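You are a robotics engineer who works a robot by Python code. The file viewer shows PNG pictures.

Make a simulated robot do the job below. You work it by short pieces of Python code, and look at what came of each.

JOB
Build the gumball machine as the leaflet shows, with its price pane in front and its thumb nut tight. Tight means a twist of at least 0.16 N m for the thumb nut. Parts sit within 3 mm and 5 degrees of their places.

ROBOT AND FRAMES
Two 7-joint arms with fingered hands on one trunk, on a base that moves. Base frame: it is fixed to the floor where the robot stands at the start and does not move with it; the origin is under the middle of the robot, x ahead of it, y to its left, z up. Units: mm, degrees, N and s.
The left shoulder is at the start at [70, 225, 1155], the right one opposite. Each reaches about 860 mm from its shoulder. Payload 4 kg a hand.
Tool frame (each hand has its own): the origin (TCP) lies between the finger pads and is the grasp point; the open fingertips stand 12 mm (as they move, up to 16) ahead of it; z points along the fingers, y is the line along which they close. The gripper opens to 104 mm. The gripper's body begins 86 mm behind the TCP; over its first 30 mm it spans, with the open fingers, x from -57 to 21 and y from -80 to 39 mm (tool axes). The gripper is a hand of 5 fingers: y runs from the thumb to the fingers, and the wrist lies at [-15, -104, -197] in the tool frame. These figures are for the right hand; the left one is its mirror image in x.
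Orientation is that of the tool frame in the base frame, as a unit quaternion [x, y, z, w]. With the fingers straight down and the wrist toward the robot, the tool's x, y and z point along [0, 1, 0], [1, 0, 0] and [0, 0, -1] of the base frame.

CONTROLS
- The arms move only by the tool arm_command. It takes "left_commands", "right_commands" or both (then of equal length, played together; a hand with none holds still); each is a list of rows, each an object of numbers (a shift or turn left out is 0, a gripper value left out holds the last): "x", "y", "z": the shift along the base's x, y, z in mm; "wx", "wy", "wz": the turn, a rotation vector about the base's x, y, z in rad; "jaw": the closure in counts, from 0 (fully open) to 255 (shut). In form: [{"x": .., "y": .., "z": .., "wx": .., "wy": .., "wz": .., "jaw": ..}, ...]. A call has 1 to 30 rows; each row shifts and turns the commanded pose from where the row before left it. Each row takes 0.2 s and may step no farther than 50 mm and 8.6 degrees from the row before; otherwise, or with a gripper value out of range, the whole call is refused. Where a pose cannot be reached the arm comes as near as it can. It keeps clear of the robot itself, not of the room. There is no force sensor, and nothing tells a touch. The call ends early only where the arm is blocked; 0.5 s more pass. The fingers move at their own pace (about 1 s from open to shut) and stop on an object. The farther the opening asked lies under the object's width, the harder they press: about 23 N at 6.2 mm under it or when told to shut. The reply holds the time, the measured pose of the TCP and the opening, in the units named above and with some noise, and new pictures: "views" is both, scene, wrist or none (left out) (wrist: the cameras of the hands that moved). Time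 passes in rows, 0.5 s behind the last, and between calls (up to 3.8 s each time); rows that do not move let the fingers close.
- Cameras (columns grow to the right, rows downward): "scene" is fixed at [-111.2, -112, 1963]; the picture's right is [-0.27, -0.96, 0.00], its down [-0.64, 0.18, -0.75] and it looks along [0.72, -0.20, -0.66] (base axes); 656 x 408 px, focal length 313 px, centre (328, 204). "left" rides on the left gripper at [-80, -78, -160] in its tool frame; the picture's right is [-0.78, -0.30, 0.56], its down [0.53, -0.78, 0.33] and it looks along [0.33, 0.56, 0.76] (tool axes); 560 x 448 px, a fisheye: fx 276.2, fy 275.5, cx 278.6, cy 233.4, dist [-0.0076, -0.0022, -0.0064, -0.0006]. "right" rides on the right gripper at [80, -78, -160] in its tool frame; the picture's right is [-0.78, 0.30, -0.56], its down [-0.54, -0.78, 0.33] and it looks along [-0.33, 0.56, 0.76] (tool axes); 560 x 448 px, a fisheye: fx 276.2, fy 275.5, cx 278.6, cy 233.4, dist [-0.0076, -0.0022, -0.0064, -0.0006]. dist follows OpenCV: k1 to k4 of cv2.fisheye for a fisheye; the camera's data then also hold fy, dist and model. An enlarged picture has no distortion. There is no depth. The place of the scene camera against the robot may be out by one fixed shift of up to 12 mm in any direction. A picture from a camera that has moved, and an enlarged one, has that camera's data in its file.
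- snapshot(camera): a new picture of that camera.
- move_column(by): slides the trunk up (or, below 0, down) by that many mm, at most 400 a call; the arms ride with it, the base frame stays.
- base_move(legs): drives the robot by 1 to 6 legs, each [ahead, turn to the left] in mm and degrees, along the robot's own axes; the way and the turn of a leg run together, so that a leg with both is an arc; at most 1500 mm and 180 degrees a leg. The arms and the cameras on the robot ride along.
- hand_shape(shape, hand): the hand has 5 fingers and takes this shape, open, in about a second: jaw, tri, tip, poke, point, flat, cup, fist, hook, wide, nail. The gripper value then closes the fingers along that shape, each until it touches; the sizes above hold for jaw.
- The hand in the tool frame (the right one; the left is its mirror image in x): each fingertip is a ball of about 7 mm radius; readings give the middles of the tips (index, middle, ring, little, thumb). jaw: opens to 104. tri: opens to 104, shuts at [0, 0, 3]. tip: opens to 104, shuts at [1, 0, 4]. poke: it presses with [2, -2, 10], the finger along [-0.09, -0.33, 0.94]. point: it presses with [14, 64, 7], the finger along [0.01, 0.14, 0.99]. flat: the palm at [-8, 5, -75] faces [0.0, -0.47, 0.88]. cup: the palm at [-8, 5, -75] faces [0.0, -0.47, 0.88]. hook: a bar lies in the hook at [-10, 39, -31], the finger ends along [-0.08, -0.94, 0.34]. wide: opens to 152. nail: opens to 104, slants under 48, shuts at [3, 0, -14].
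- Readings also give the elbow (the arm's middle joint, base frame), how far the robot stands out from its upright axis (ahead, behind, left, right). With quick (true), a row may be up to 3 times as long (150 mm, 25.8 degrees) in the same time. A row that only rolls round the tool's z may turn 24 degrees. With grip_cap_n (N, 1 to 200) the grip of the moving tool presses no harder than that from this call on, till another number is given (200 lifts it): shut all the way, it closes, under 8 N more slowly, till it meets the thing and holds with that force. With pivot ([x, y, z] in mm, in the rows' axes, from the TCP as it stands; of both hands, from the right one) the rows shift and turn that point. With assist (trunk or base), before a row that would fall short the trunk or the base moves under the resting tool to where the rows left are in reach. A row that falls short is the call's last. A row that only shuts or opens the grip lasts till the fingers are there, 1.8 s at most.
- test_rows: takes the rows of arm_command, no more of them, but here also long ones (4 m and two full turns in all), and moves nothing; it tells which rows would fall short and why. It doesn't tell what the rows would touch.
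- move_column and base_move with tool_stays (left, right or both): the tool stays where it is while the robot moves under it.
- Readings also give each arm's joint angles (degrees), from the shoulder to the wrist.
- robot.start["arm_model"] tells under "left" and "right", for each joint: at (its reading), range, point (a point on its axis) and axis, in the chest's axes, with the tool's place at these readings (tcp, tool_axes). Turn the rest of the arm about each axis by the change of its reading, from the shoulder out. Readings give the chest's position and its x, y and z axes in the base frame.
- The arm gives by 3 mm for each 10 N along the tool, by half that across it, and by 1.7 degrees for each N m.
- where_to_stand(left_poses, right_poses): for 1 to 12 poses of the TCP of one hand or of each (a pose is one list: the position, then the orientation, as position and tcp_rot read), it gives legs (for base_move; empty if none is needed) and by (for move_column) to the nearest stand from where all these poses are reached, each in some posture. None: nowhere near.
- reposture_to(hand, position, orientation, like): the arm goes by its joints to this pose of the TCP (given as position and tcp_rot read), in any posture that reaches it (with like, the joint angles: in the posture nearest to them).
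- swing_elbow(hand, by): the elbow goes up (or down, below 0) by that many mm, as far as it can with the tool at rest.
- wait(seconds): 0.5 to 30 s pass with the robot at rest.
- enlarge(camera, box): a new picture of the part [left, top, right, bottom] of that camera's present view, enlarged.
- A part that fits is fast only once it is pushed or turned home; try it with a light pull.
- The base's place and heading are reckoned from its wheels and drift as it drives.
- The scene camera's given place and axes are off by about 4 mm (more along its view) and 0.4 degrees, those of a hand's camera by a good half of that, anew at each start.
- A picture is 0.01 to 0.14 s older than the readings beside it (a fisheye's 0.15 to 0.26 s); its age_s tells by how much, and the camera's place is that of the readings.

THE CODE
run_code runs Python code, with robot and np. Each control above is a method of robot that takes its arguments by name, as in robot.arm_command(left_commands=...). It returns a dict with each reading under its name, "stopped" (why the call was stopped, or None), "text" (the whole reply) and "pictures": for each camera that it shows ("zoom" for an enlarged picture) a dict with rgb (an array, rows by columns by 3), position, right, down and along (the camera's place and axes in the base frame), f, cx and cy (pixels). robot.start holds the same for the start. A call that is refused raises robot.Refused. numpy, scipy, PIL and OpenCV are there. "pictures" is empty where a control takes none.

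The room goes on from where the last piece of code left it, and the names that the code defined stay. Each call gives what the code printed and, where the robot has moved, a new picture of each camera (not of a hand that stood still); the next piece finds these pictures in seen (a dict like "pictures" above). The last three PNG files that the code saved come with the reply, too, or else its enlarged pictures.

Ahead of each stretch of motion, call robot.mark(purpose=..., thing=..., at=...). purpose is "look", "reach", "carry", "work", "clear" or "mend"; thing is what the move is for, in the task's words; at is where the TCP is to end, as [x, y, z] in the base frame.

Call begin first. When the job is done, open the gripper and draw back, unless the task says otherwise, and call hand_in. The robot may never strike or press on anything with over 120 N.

Request:
begin()

```text
The code runs in /workdir/runs/start0.
time_s: 0.0
left_position: [470.8, 145.1, 1059.0]
left_tcp_rot: [0.708, 0.707, -0.001, 0.0]
left_gripper_width: 103.8
left_shape: jaw
left_fingertips: [[-6.4, 57.9, 3.1], [11.4, 59.1, 4.5], [28.2, 60.3, -0.5], [42.1, 57.0, -19.5], [-0.3, -59.3, 1.8]]
left_joint angles: [70.7, 37.1, -45.9, 127.6, 55.7, -115.2, 65.2]
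left_elbow: [333.9, 411.2, 1078.8]
right_position: [445.2, -229.5, 1015.9]
right_tcp_rot: [0.707, 0.707, 0.0, 0.001]
right_gripper_width: 103.9
right_shape: jaw
right_fingertips: [[5.4, 57.6, 3.2], [-10.5, 59.1, 3.6], [-28.0, 58.9, -0.2], [-43.4, 57.3, -19.4], [-0.1, -59.3, 2.2]]
right_joint angles: [70.9, 63.9, -54.8, 136.0, 62.5, -93.6, 63.8]
right_elbow: [223.9, -514.0, 1114.7]
trunk travel left (down, up): [-650.0, 290.0]
robot x, y, heading: [-2.5, -0.2, 0.1]
stands out: [546.0, 270.0, 490.0, 586.0]
chest position: [-0.3, 0.7, 1154.8]
chest axes: [[1.0, 0.0, -0.0002], [0.0, 1.0, 0.0], [0.0002, 0.0, 1.0]]
at 0 s; pictures: scene, right, left
```

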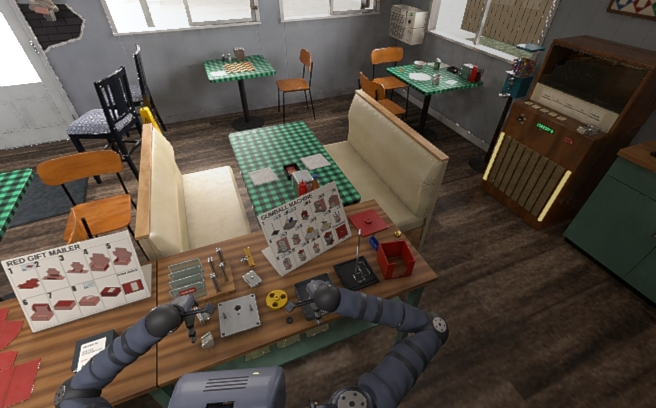

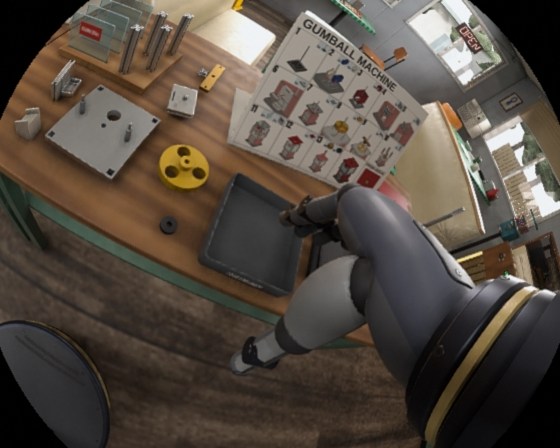

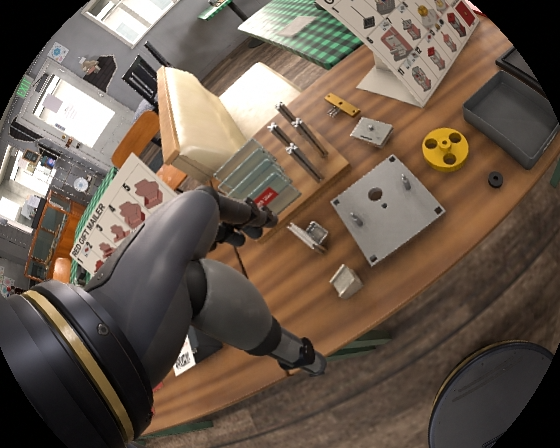

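```python
from PIL import Image
import cv2
print(robot.start.keys())
print(robot.start['arm_model'])
def zoom(cam, box, name=None):
    r = robot.enlarge(camera=cam, box=box)
    p = r['pictures']['zoom']
    if name: Image.fromarray(p['rgb']).save(name)
    return p
p=zoom('scene',[250,175,365,280],'z1.png'); print(p['rgb'].shape, {k:v for k,v in p.items() if k!='rgb'})
p=zoom('right',[225,5,435,200],'z2.png'); print(p['rgb'].shape, {k:v for k,v in p.items() if k!='rgb'})
```

```text
dict_keys(['stopped', 'text', 'time_s', 'left_position', 'left_tcp_rot', 'left_gripper_width', 'left_shape', 'left_fingertips', 'left_joint angles', 'left_elbow', 'right_position', 'right_tcp_rot', 'right_gripper_width', 'right_shape', 'right_fingertips', 'right_joint angles', 'right_elbow', 'trunk travel left (down, up)', 'robot x, y, heading', 'stands out', 'chest position', 'chest axes', 'pictures', 'arm_model'])
{'left': {'at': [70.71, 37.07, -45.91, 127.58, 55.68, -115.17, 65.24], 'range': [[-66.0, 170.0], [-23.0, 147.0], [-147.0, 147.0], [2.0, 144.0], [-164.0, 164.0], [-115.0, 115.0], [-172.0, 172.0]], 'point': [[69.8, 155.1, 0.1], [69.8, 225.1, 0.1], [144.4, 284.7, -26.0], [331.1, 412.5, -76.6], [355.5, 333.6, -18.2], [365.3, 160.3, 101.5], [398.4, 160.3, 57.6]], 'axis': [[0.0, -1.0, 0.0], [0.3302, 0.0, 0.9439], [-0.7531, -0.6028, 0.2635], [0.1586, -0.5551, -0.8165], [-0.0467, 0.8218, -0.5678], [-0.7251, -0.4189, -0.5466], [-0.602, 0.0001, 0.7985]], 'slides': [False, False, False, False, False, False, False], 'tcp': [469.8, 145.3, -95.7], 'tool_axes': [[0.0, 1.0, -0.0001], [1.0, 0.0, 0.0002], [0.0002, -0.0001, -1.0]]}, 'right': {'at': [70.87, 63.91, -54.83, 135.95, 62.47, -93.59, 63.82], 'range': [[-66.0, 170.0], [-23.0, 147.0], [-147.0, 147.0], [2.0, 144.0], [-164.0, 164.0], [-115.0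, 115.0], [-172.0, 172.0]], 'point': [[69.8, -154.9, 0.1], [69.8, -224.9, 0.1], [110.9, -313.9, -14.2], [224.6, -514.1, -41.3], [274.2, -432.6, -7.8], [340.6, -243.9, 58.6], [373.7, -243.9, 14.7]], 'axis': [[0.0, -1.0, 0.0], [-0.3275, 0.0, -0.9449], [0.4155, -0.8981, -0.144], [-0.2211, -0.2533, 0.9418], [0.3148, 0.8955, 0.3147], [0.7163, -0.4417, 0.5402], [0.6018, -0.0009, -0.7987]], 'slides': [False, False, False, False, False, False, False], 'tcp': [445.1, -229.0, -138.7], 'tool_axes': [[0.001, 1.0, -0.0003], [1.0, -0.001, 0.0], [0.0, -0.0003, -1.0]]}}
(408, 656, 3) {'position': array([-111.2, -112. , 1963. ]), 'right': array([-0.271 , -0.9626,  0.    ]), 'down': array([-0.6365,  0.1792, -0.7501]), 'along': array([ 0.7221, -0.2033, -0.6613]), 'f': 1217.3, 'cx': 407.7, 'cy': 112.7, 'age_s': 0.05}
(560, 560, 3) {'position': array([ 367.2, -147.1, 1175.5]), 'right': array([ 0.2959, -0.7766,  0.5563]), 'down': array([-0.7782, -0.5336, -0.331 ]), 'along': array([ 0.554 , -0.335 , -0.7622]), 'f': 455.6, 'cx': 129.7, 'cy': 616.1, 'age_s': 0.249}
at 0 s; pictures: z1.png, z2.png
```

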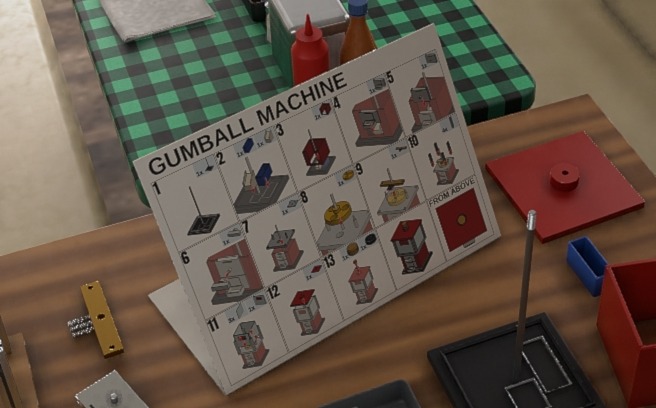

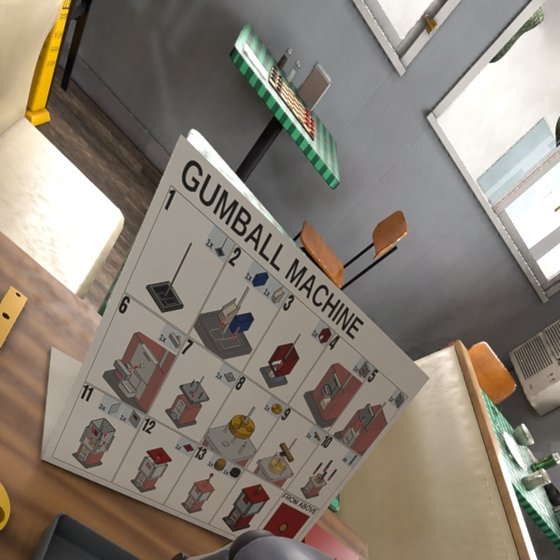

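```python
p=zoom('right',[262,22,352,112],'z1.png')
p=zoom('right',[325,55,415,145],'z2.png')
p=zoom('right',[235,80,325,170],'z3.png')
```

```text
at 0 s; pictures: z1.png, z2.png, z3.png
```

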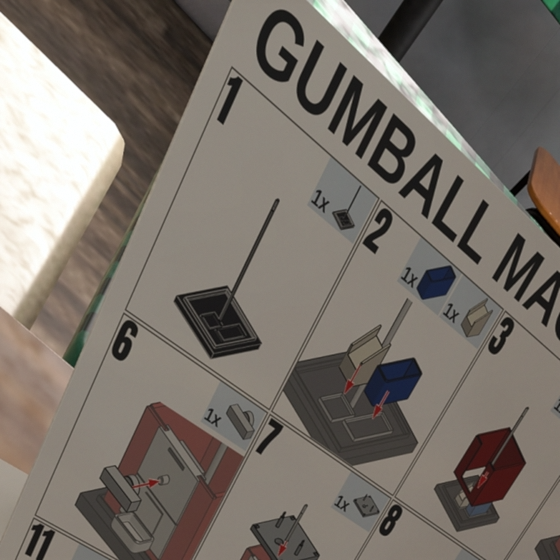

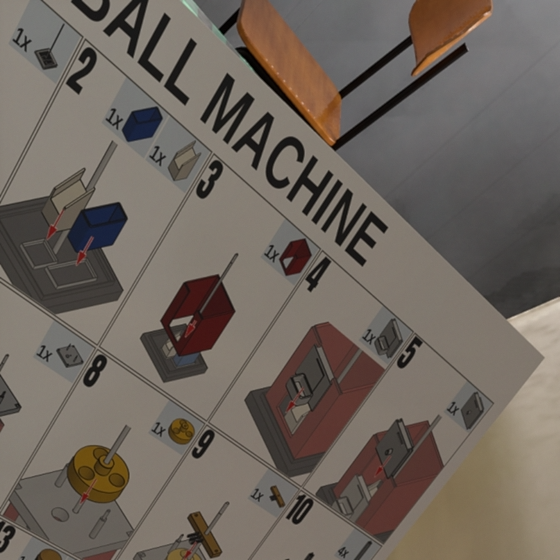

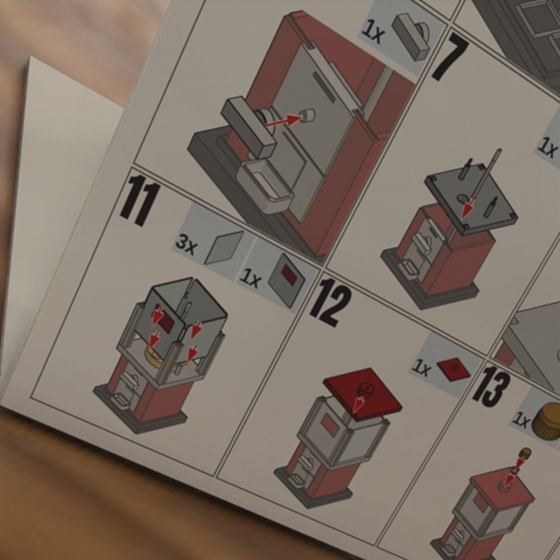

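```python
def camR(p): return np.array([p['right'],p['down'],p['along']],float)
def ray(p,u,v):
    R=camR(p)
    if 'dist' in p and p.get('dist') is not None:
        K=np.array([[p['f'],0,p['cx']],[0,p.get('fy',p['f']),p['cy']],[0,0,1]])
        x=(u-p['cx'])/p['f']; y=(v-p['cy'])/p.get('fy',p['f'])
        td=np.hypot(x,y); k=p['dist']; t=td
        for _ in range(20):
            f=t*(1+k[0]*t**2+k[1]*t**4+k[2]*t**6+k[3]*t**8)-td
            df=1+3*k[0]*t**2+5*k[1]*t**4+7*k[2]*t**6+9*k[3]*t**8
            t-=f/df
        d=np.array([x/td*np.sin(t),y/td*np.sin(t),np.cos(t)]) if td>1e-9 else np.array([0,0,1.])
    else:
        d=np.array([(u-p['cx'])/p['f'],(v-p['cy'])/p['f'],1.])
    d=R.T@d
    return np.array(p['position'],float), d/np.linalg.norm(d)
def proj(p,X):
    X=np.asarray(X,float); c=(X-np.array(p['position'],float))@camR(p).T
    if 'dist' in p and p.get('dist') is not None:
        r=np.hypot(c[...,0],c[...,1])+1e-12; t=np.arctan2(r,c[...,2]); k=p['dist']
        td=t*(1+k[0]*t**2+k[1]*t**4+k[2]*t**6+k[3]*t**8)
        return np.stack([p['cx']+p['f']*td*c[...,0]/r, p['cy']+p.get('fy',p['f'])*td*c[...,1]/r],-1)
    return np.stack([p['cx']+p['f']*c[...,0]/c[...,2], p['cy']+p['f']*c[...,1]/c[...,2]],-1)
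def onz(p,u,v,z):
    o,d=ray(p,u,v); return o+d*(z-o[2])/d[2]
def tri(*obs):
    A=np.zeros((3,3));b=np.zeros(3); rs=[ray(*o) for o in obs]
    for o,d in rs:
        M=np.eye(3)-np.outer(d,d);A+=M;b+=M@o
    X=np.linalg.solve(A,b)
    return X.round(1),[round(float(np.linalg.norm(np.cross(X-o,d))),1) for o,d in rs]
S0=robot.start['pictures']
for k,v in S0.items(): print(k,{a:b for a,b in v.items() if a!='rgb'})
zs=zoom('scene',[250,175,365,280]); zr=zoom('right',[225,5,435,200])
for a,b in [((133,160),(182,135)),((436,24),(428,377)),((228,394),(41,459))]:
    print(tri((zs,*a),(zr,*b)))
```

```text
scene {'position': array([-111.2, -112. , 1963. ]), 'right': array([-0.271 , -0.9626,  0.    ]), 'down': array([-0.6365,  0.1792, -0.7501]), 'along': array([ 0.7221, -0.2033, -0.6613]), 'f': 313.3, 'cx': 328.0, 'cy': 204.0, 'age_s': 0.05}
right {'position': array([ 367.2, -147.1, 1175.5]), 'right': array([ 0.2959, -0.7766,  0.5563]), 'down': array([-0.7782, -0.5336, -0.331 ]), 'along': array([ 0.554 , -0.335 , -0.7622]), 'f': 276.2, 'cx': 278.6, 'cy': 233.4, 'fy': 275.5, 'dist': array([-0.0076, -0.0022, -0.0064, -0.0006]), 'model': 'fisheye', 'age_s': 0.249}
left {'position': array([ 392.2,   64.9, 1218.5]), 'right': array([-0.2963, -0.7756, -0.5573]), 'down': array([-0.7763,  0.5355, -0.3325]), 'along': array([ 0.5564,  0.334 , -0.7608]), 'f': 276.2, 'cx': 278.6, 'cy': 233.4, 'fy': 275.5, 'dist': array([-0.0076, -0.0022, -0.0064, -0.0006]), 'model': 'fisheye', 'age_s': 0.192}
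(array([ 901.1,  -89.2, 1042.7]), [5.1, 5.1])
(array([1040.9, -474.1, 1045.2]), [1.2, 1.2])
(array([ 746.7, -143.3,  799.5]), [3.7, 3.7])
at 0 s; pictures: 007_zoom.png, 008_zoom.png
```

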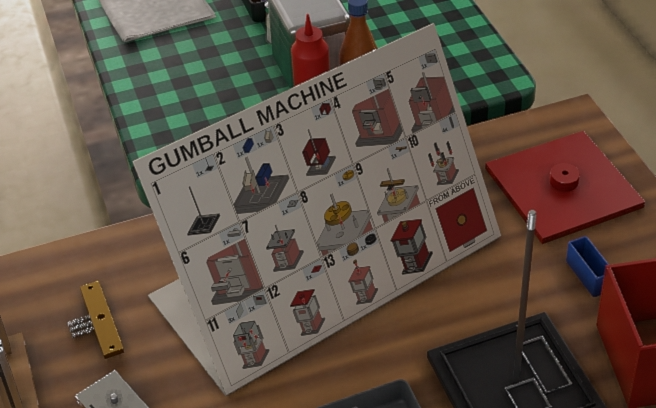

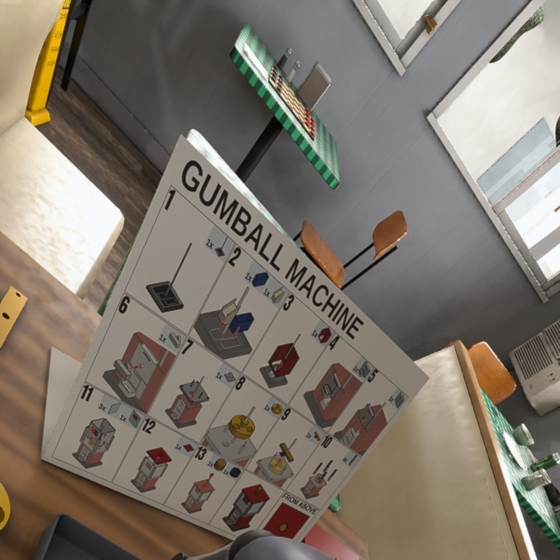

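```python
def nodist(p): return p
def samp(p,X):
    uv=proj(p,X).astype(np.float32)
    return cv2.remap(p['rgb'],uv[...,0],uv[...,1],cv2.INTER_CUBIC)
def box_for(pfull,Xs,m=0,mins=0):
    uv=proj(pfull,np.array(Xs)); c=(uv.max(0)+uv.min(0))/2; h=max((uv.max(0)-uv.min(0)).max()/2+m,mins/2)
    return [int(c[0]-h),int(c[1]-h),int(c[0]+h+1),int(c[1]+h+1)]
TL=np.array([901.1,-89.2,1042.7]);TR=np.array([1040.9,-474.1,1045.2]);BL=np.array([746.7,-143.3,799.5])
def lpt(a,b): return TL+np.asarray(a)[...,None]*(TR-TL)+np.asarray(b)[...,None]*(BL-TL)
def leaf(a0,a1,b0,b1,cam='right',s=6,pf=None):
    pf=pf or S0[cam]
    bx=box_for(pf,[lpt(a,b) for a in (a0,a1) for b in (b0,b1)],2)
    p=zoom(cam,bx)
    W=int((a1-a0)*410*s);H=int((b1-b0)*293*s)
    A,B=np.meshgrid(np.linspace(a0,a1,W),np.linspace(b0,b1,H))
    im=samp(p,lpt(A,B)).astype(float)
    return np.clip(im*1.7,0,255).astype(np.uint8)
rows=[]
for j,(b0,b1) in enumerate([(0.13,0.44),(0.41,0.72),(0.68,0.99)]):
    ims=[leaf(0.01+0.192*i,0.01+0.192*i+0.215,b0,b1,s=5.5) for i in range(5)]
    h=min(i.shape[0] for i in ims);w=min(i.shape[1] for i in ims)
    ims=[i[:h,:w] for i in ims]+[np.zeros((h,w,3),np.uint8)]
    Image.fromarray(np.vstack([np.hstack(ims[:3]),np.hstack(ims[3:])])).save(f'row{j}.png')
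```

```text
at 0 s; pictures: row0.png, row1.png, row2.png
```

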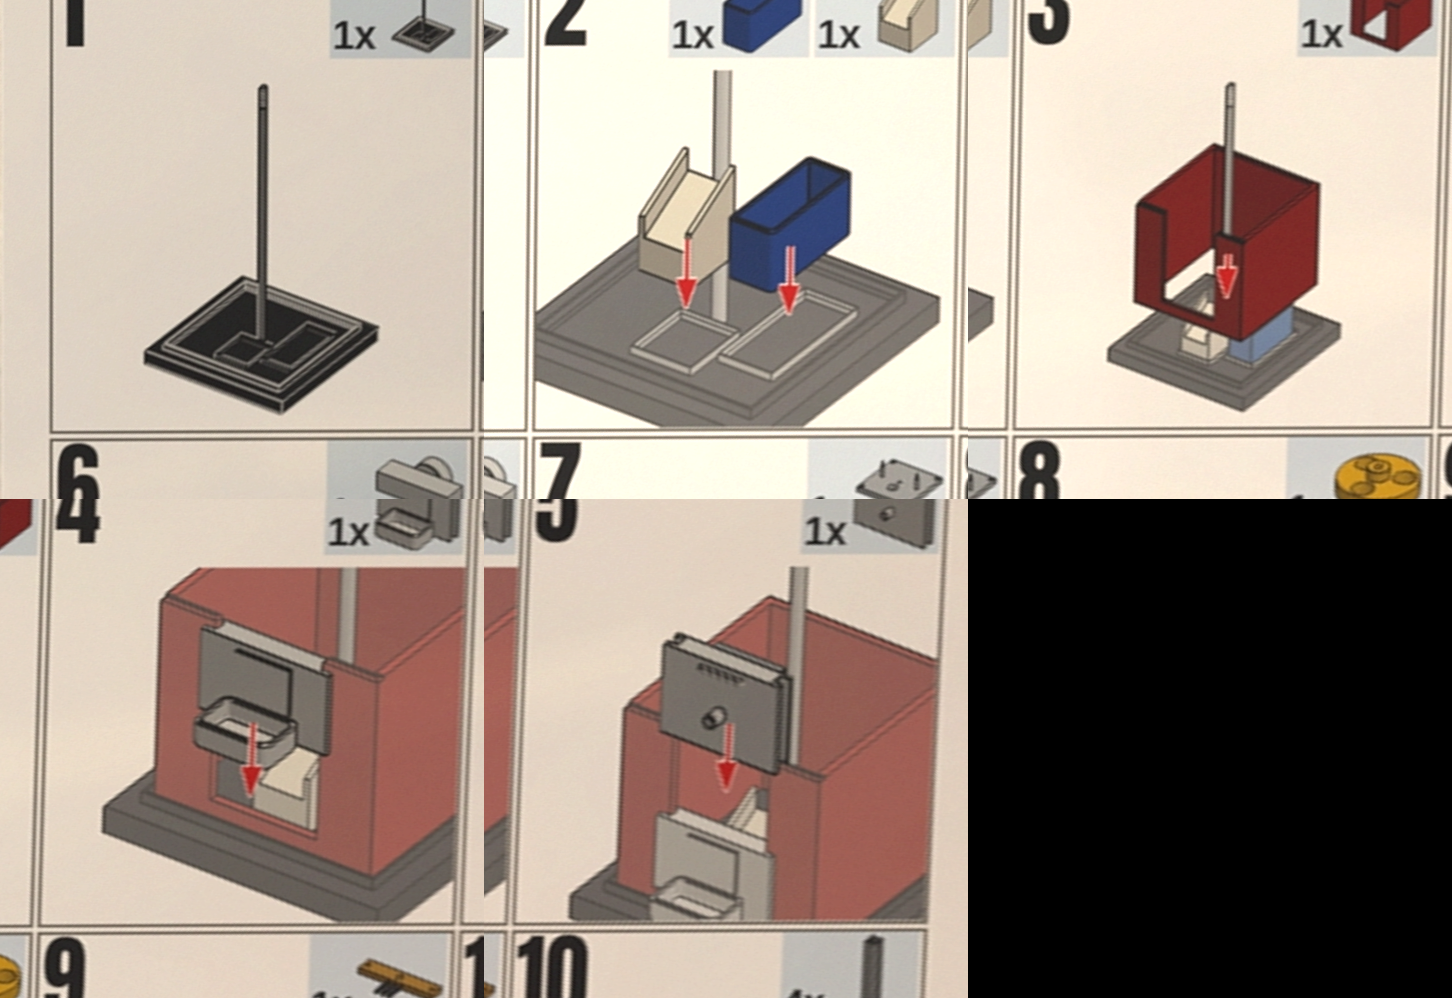

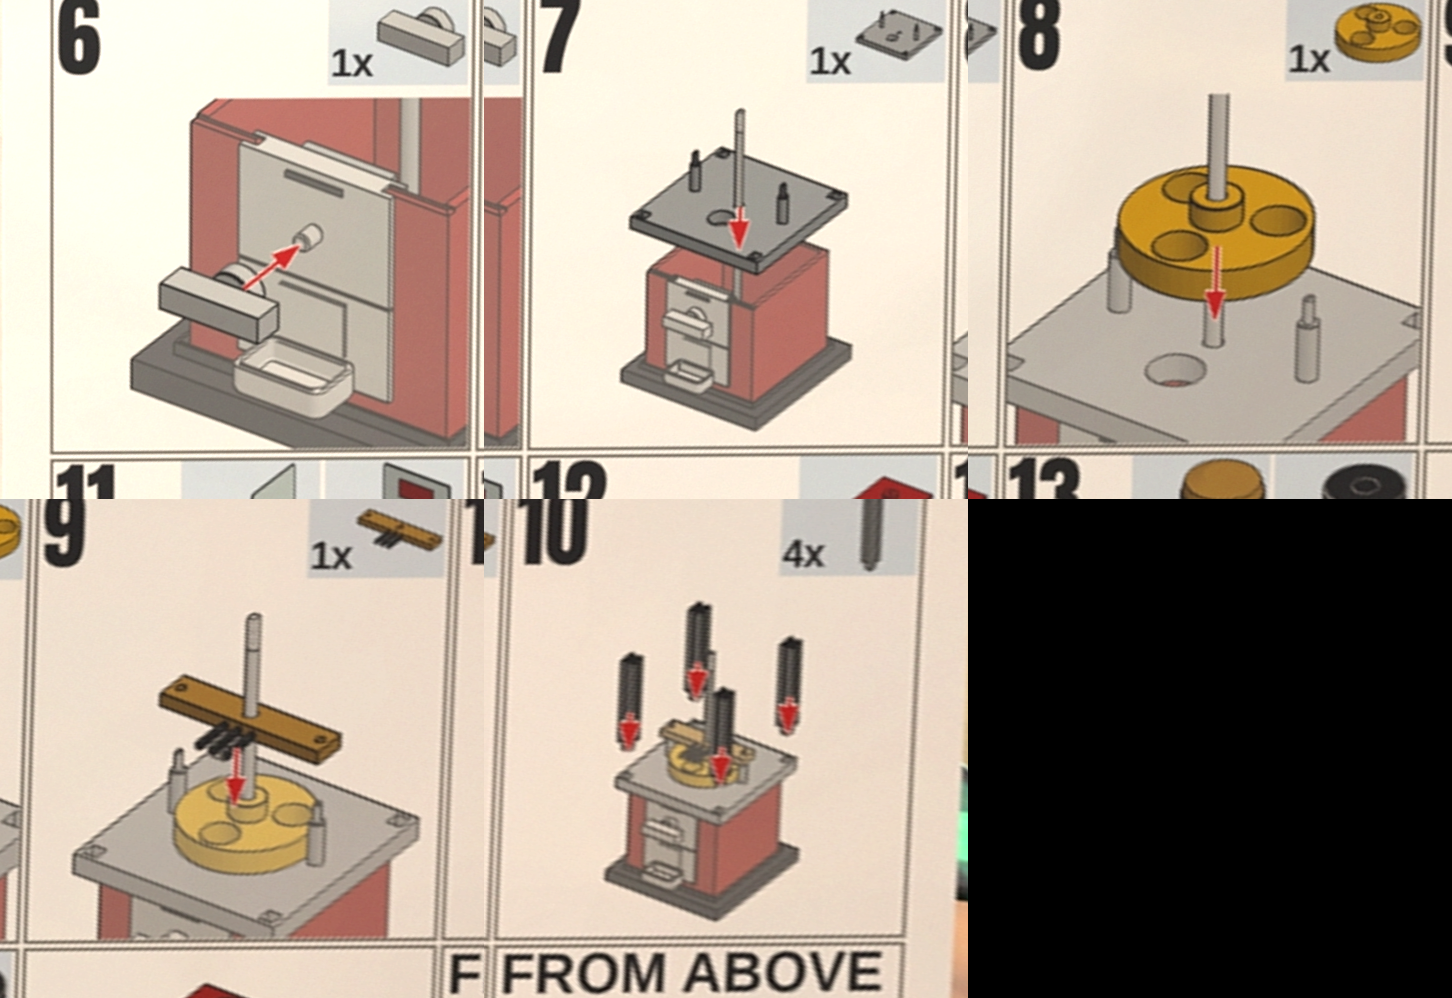

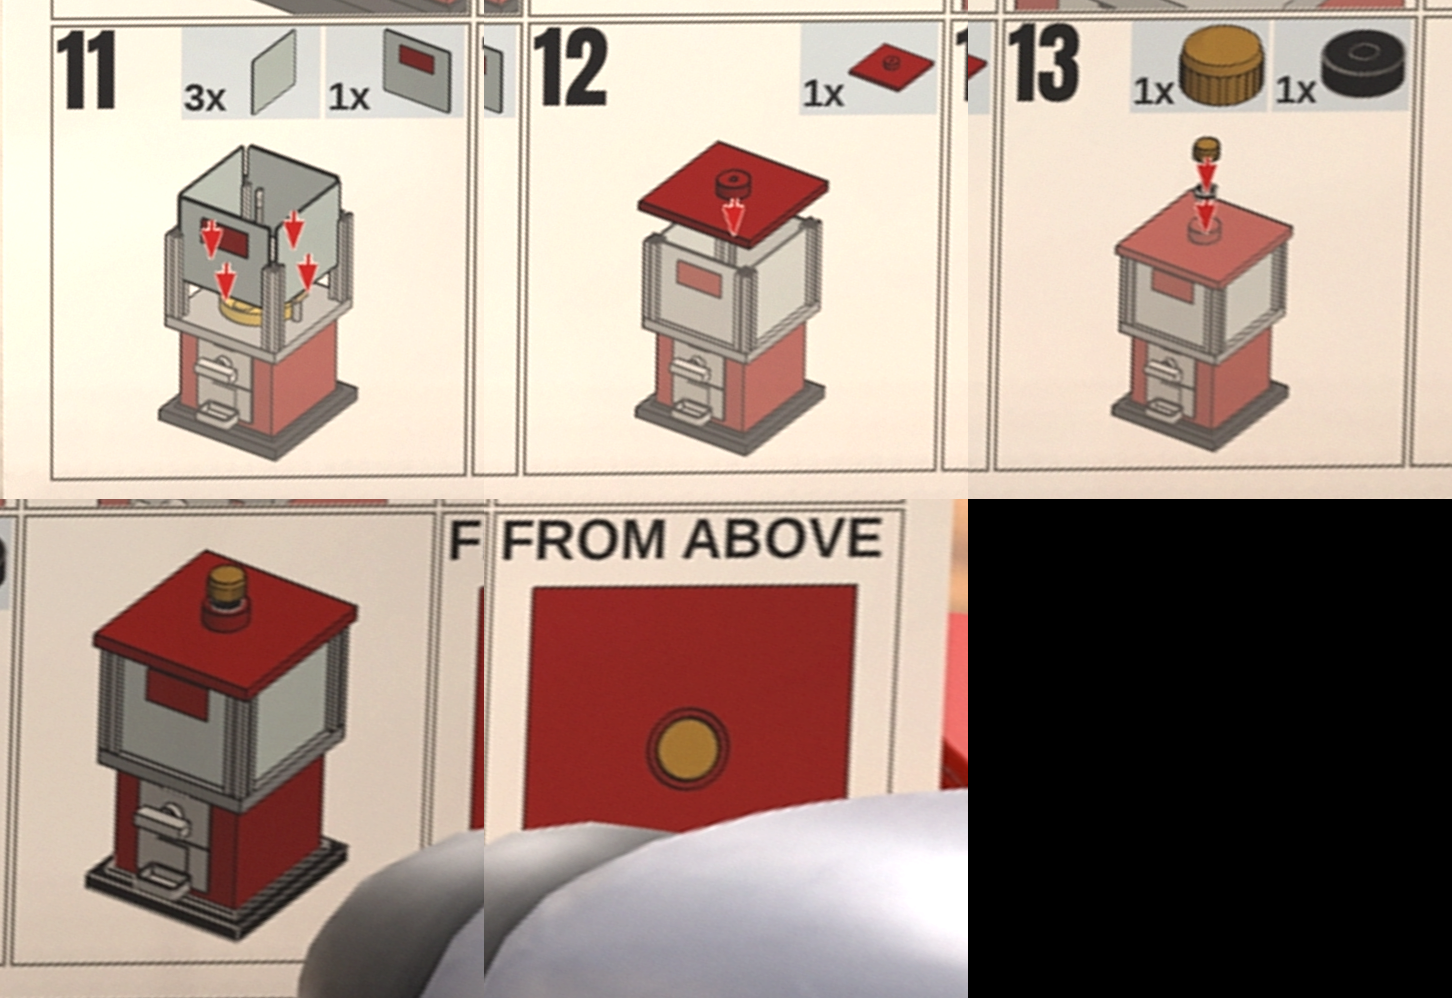

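```python
za=zoom('scene',[320,200,430,300],'z1.png')
zb=zoom('scene',[160,235,270,355],'z2.png')
zc=zoom('scene',[325,245,420,305],'z3.png')
```

```text
at 0 s; pictures: z1.png, z2.png, z3.png
```

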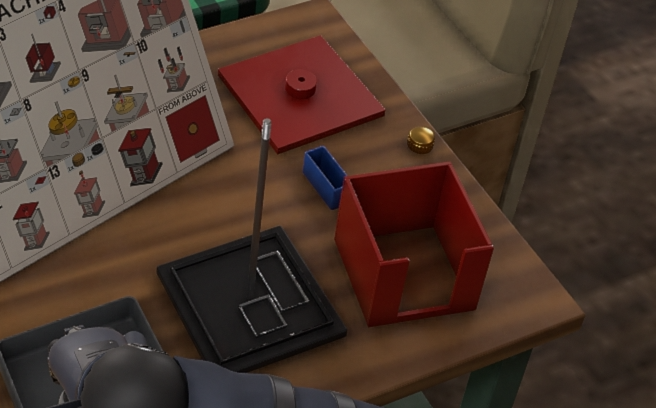

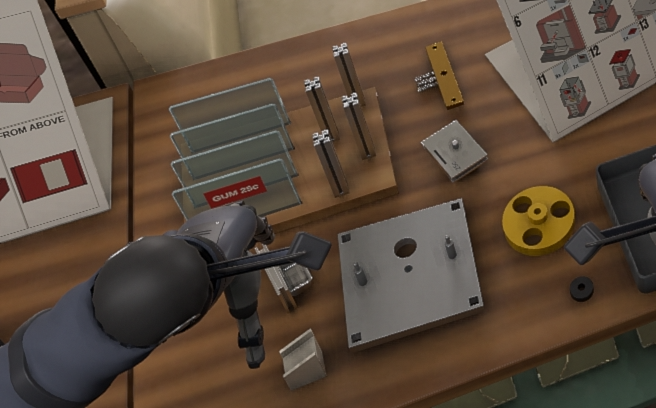

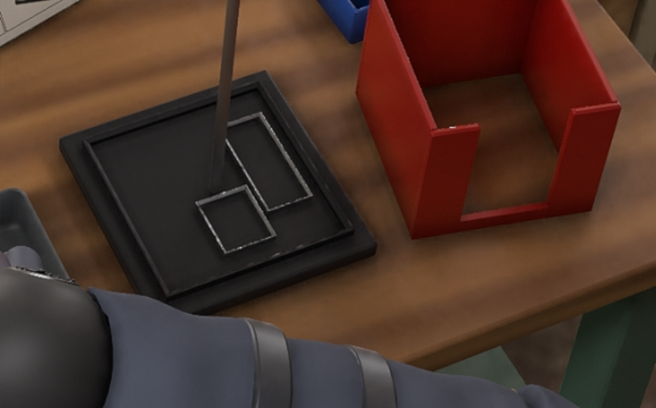

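```python
zl1=zoom('left',[205,95,345,235],'z1.png')
zl2=zoom('left',[280,205,375,300],'z2.png')
zl3=zoom('left',[315,80,410,175],'z3.png')
```

```text
at 0 s; pictures: z1.png, z2.png, z3.png
```

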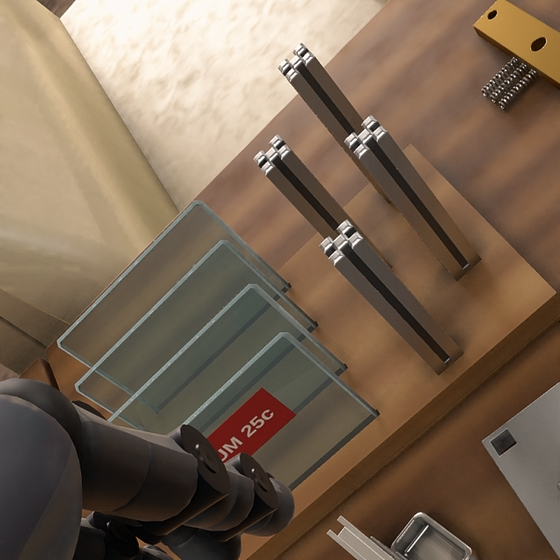

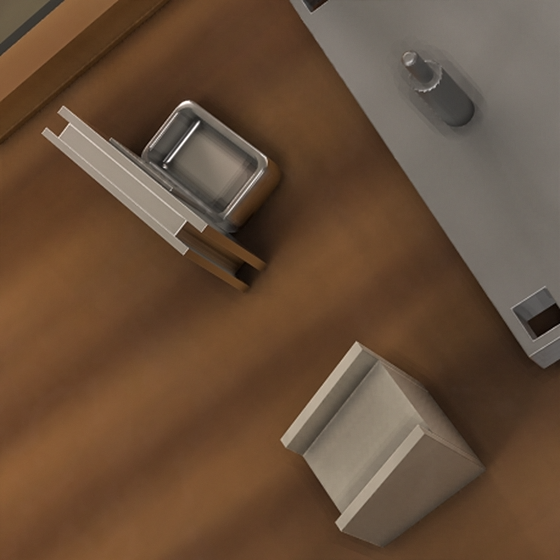

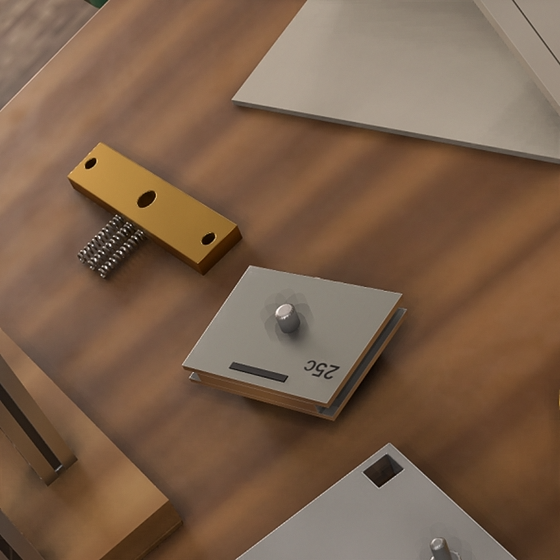

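```python
z=zoom('left',[440,30,560,180],'z1.png')
z=zoom('right',[195,165,345,315],'z2.png')
z=zoom('right',[365,165,485,300],'z3.png')
```

```text
at 0 s; pictures: z1.png, z2.png, z3.png
```

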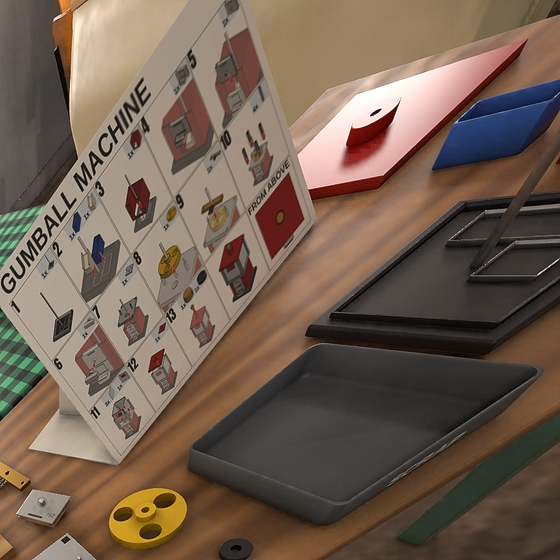

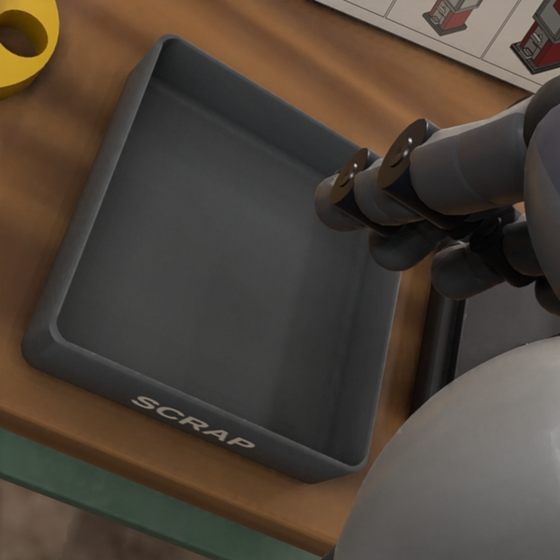

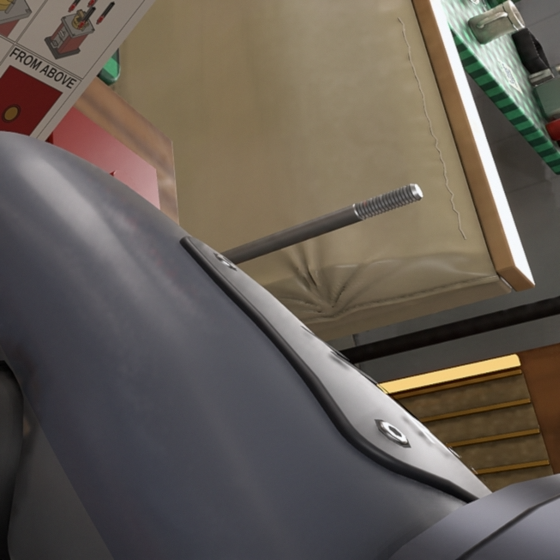

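```python
z=zoom('scene',[150,195,450,390],'z1.png')
z=zoom('scene',[345,205,440,285],'z2.png')
z=zoom('scene',[255,255,365,340],'z3.png')
```

```text
at 0 s; pictures: z1.png, z2.png, z3.png
```

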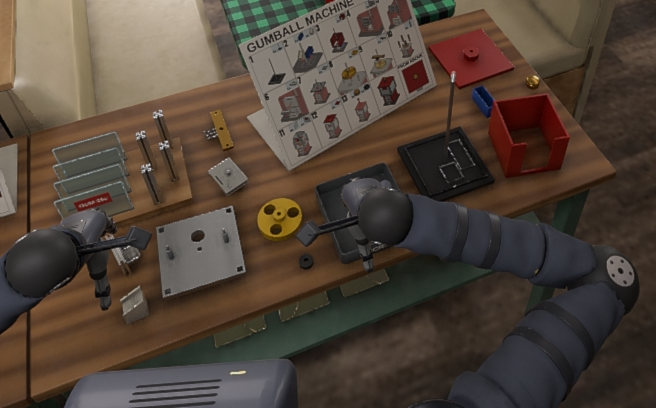

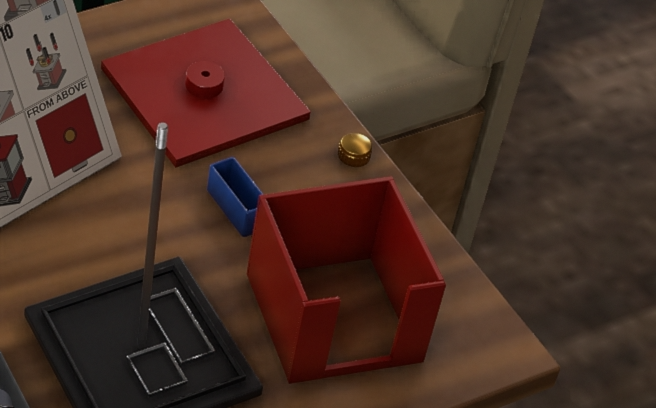

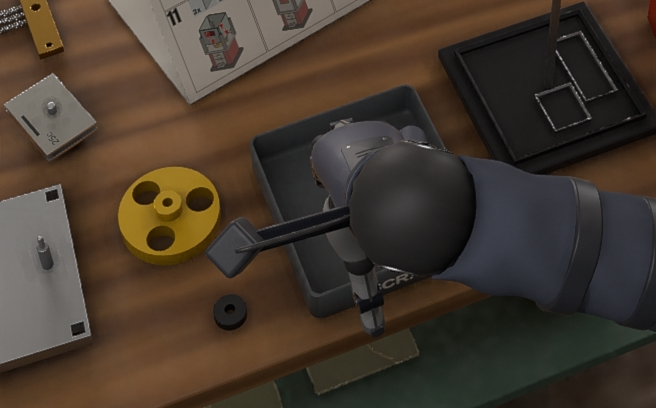

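```python
import time
from PIL import ImageDraw
def ortho(p,x0,x1,y0,y1,z,s=1.0,grid=50,gain=1.0,name=None):
    # image: up = +x, left = +y
    xs=np.arange(x1,x0,-1/s); ys=np.arange(y1,y0,-1/s)
    Y,X=np.meshgrid(ys,xs)
    im=samp(p,np.stack([X,Y,np.full_like(X,z)],-1))
    im=np.clip(im.astype(float)*gain,0,255).astype(np.uint8)
    I=Image.fromarray(im); d=ImageDraw.Draw(I,'RGBA')
    if grid:
        for x in np.arange(np.ceil(x0/grid)*grid,x1,grid):
            v=(x1-x)*s; d.line([(0,v),(im.shape[1],v)],fill=(0,255,255,70)); d.text((2,v),f'{x:.0f}',fill=(255,255,0))
        for y in np.arange(np.ceil(y0/grid)*grid,y1,grid):
            u=(y1-y)*s; d.line([(u,0),(u,im.shape[0])],fill=(0,255,255,70)); d.text((u+1,2),f'{y:.0f}',fill=(255,255,0))
    if name: I.save(name)
    return I
zs=zoom('scene',[150,195,450,390])
ortho(zs,350,1100,-850,450,798,s=1.1,name='o1.png',gain=1.3)
dl=zoom('left',[325,145,455,275],'z1.png'); dr=zoom('right',[40,70,170,200],'z2.png')
```

```text
at 0 s; pictures: o1.png, z1.png, z2.png
```

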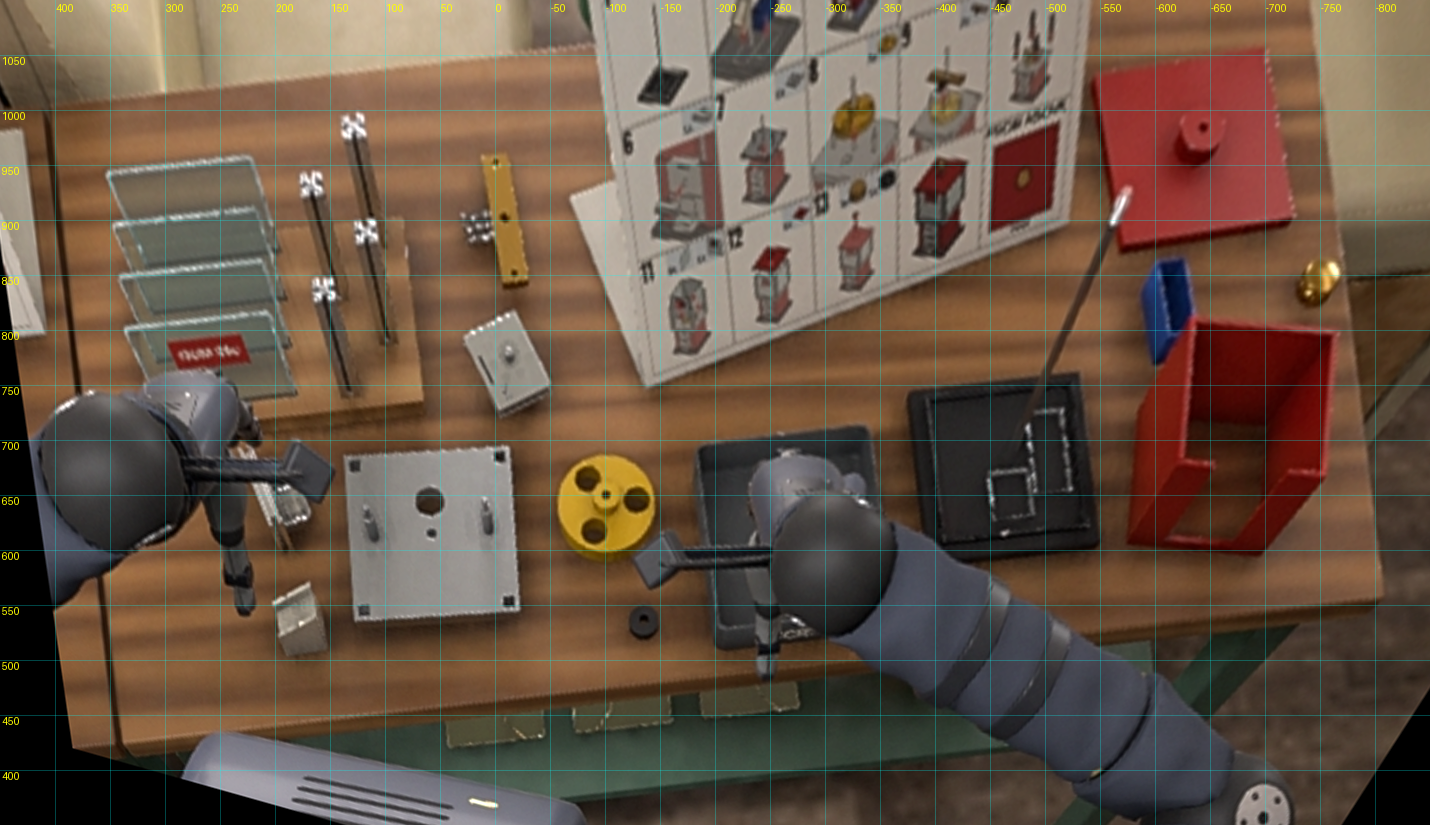

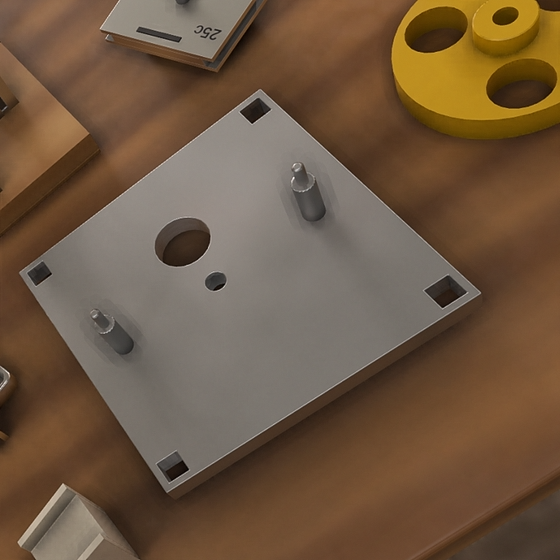

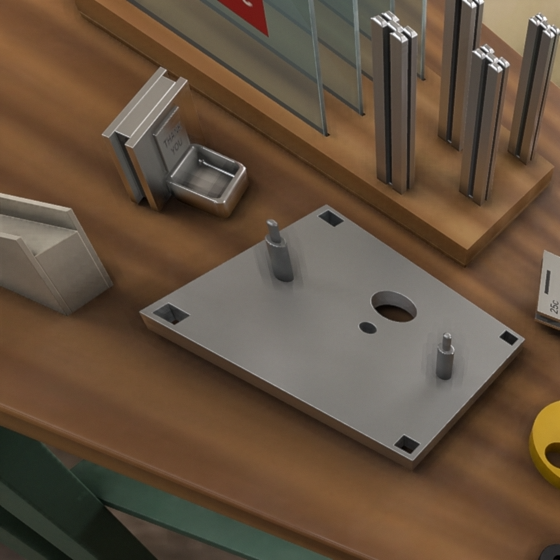

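```python
np.set_printoptions(suppress=True,precision=2,linewidth=160)
pairs={'FL':((19,273),(326,205)),'FR':((260,90),(525,340)),'NR':((482,293),(412,461)),'NL':((168,491),(139,312)),'hole':((216,281),(367.5,328)),'pinL':((96,313),(271.5,222)),'pinR':((297,166),(447,336)),'big':((182.5,241),(394,306))}
for k,(a,b) in pairs.items(): print(k,tri((dl,*a),(dr,*b)))
print('chute', tri((zl2,359,342),(dr,72,208)) )
print('door top', tri((zl2,64,106),(dr,186,81)),tri((zl2,42,132),(dr,161,67)),tri((zl2,184,253),(dr,103,135)),tri((zl2,202,231),(dr,130,147)))
a=zoom('right',[5,45,95,145],'z1.png'); b=zoom('right',[150,55,240,145],'z2.png'); c=zoom('right',[140,135,240,240],'z3.png')
```

```text
FL (array([690.9, 128.1, 797.8]), [0.0, 0.0])
FR (array([701. , -21.7, 796.6]), [0.1, 0.1])
NR (array([549.3, -30.6, 801.1]), [0.4, 0.4])
NL (array([540.3, 117.4, 802. ]), [0.2, 0.2])
hole (array([619.7,  48.4, 800.2]), [0.2, 0.2])
pinL (array([616.1,  99.8, 842.5]), [0.1, 0.1])
pinR (array([623.4,  -3.2, 841.2]), [0.5, 0.5])
big (array([648.5,  50. , 800.7]), [0.2, 0.2])
chute (array([556.8, 151.5, 831.6]), [0.7, 0.7])
door top (array([686.8, 207.1, 820.3]), [0.0, 0.0]) (array([683.2, 217.9, 820.5]), [0.3, 0.3]) (array([614.1, 189.6, 821.5]), [0.2, 0.2]) (array([619.3, 182.2, 818.7]), [0.7, 0.7])
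at 0 s; pictures: z1.png, z2.png, z3.png
```

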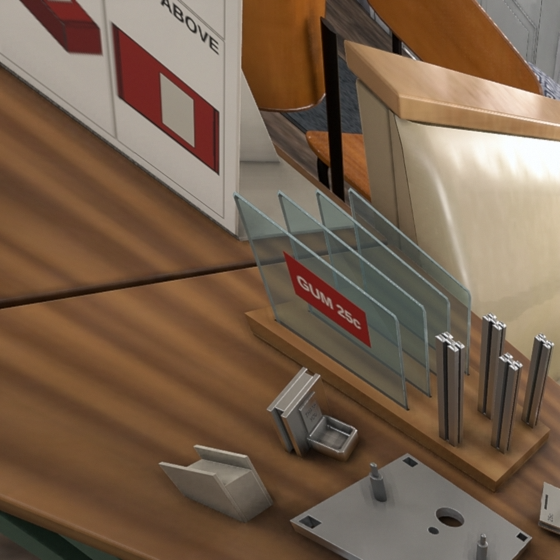

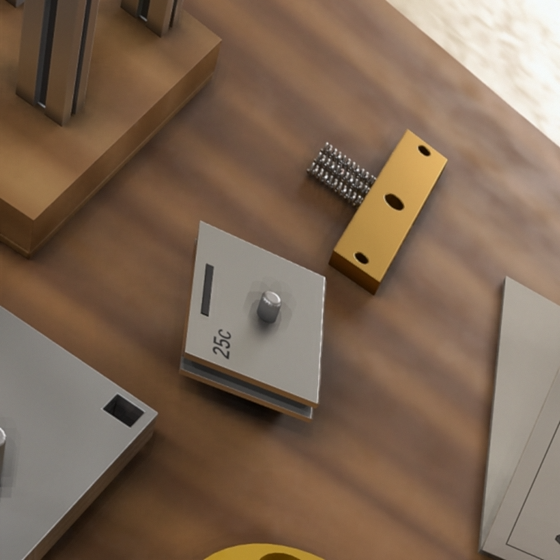

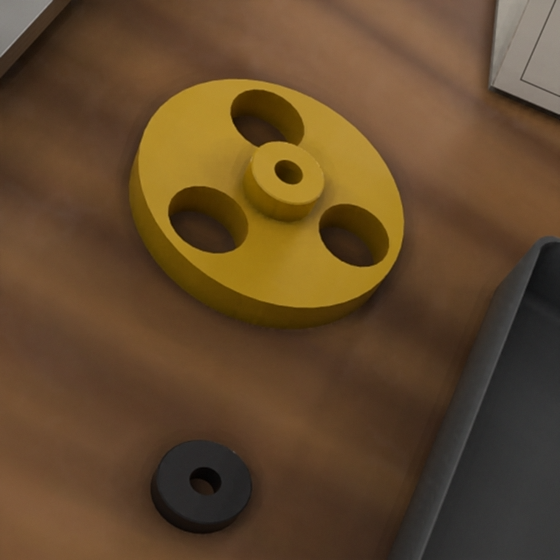

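```python
sA=zoom('scene',[325,222,415,295],'z1.png')
sB=zoom('scene',[160,250,265,352],'z2.png')
lA=zoom('left',[470,20,560,110],'z3.png')
```

```text
at 0 s; pictures: z1.png, z2.png, z3.png
```

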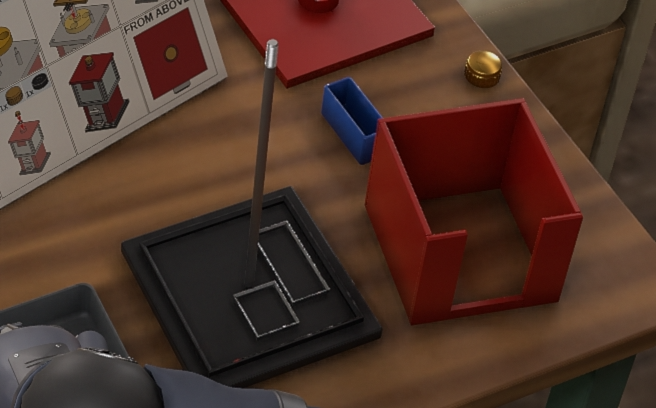

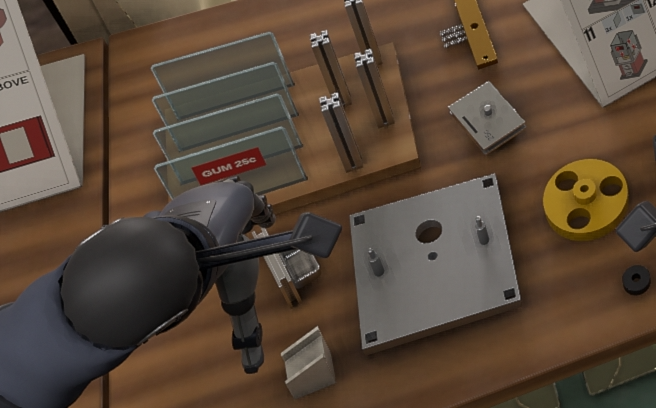

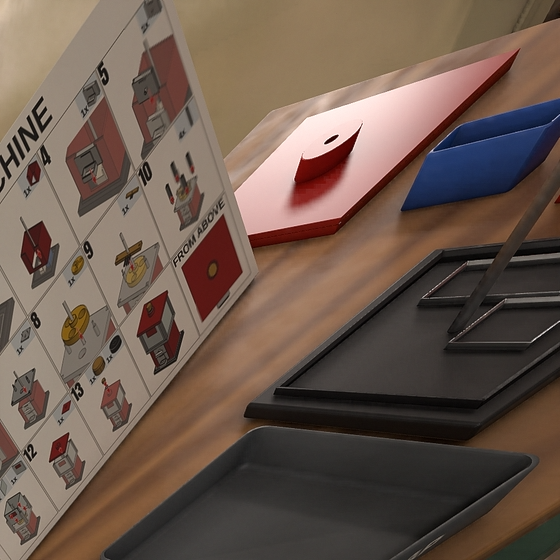

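```python
r1=zoom('right',[0,150,300,448],'z1.png')
l1=zoom('left',[290,180,560,448],'z2.png')
s1=zoom('scene',[150,290,440,408],'z3.png')
```

```text
at 0 s; pictures: z1.png, z2.png, z3.png
```

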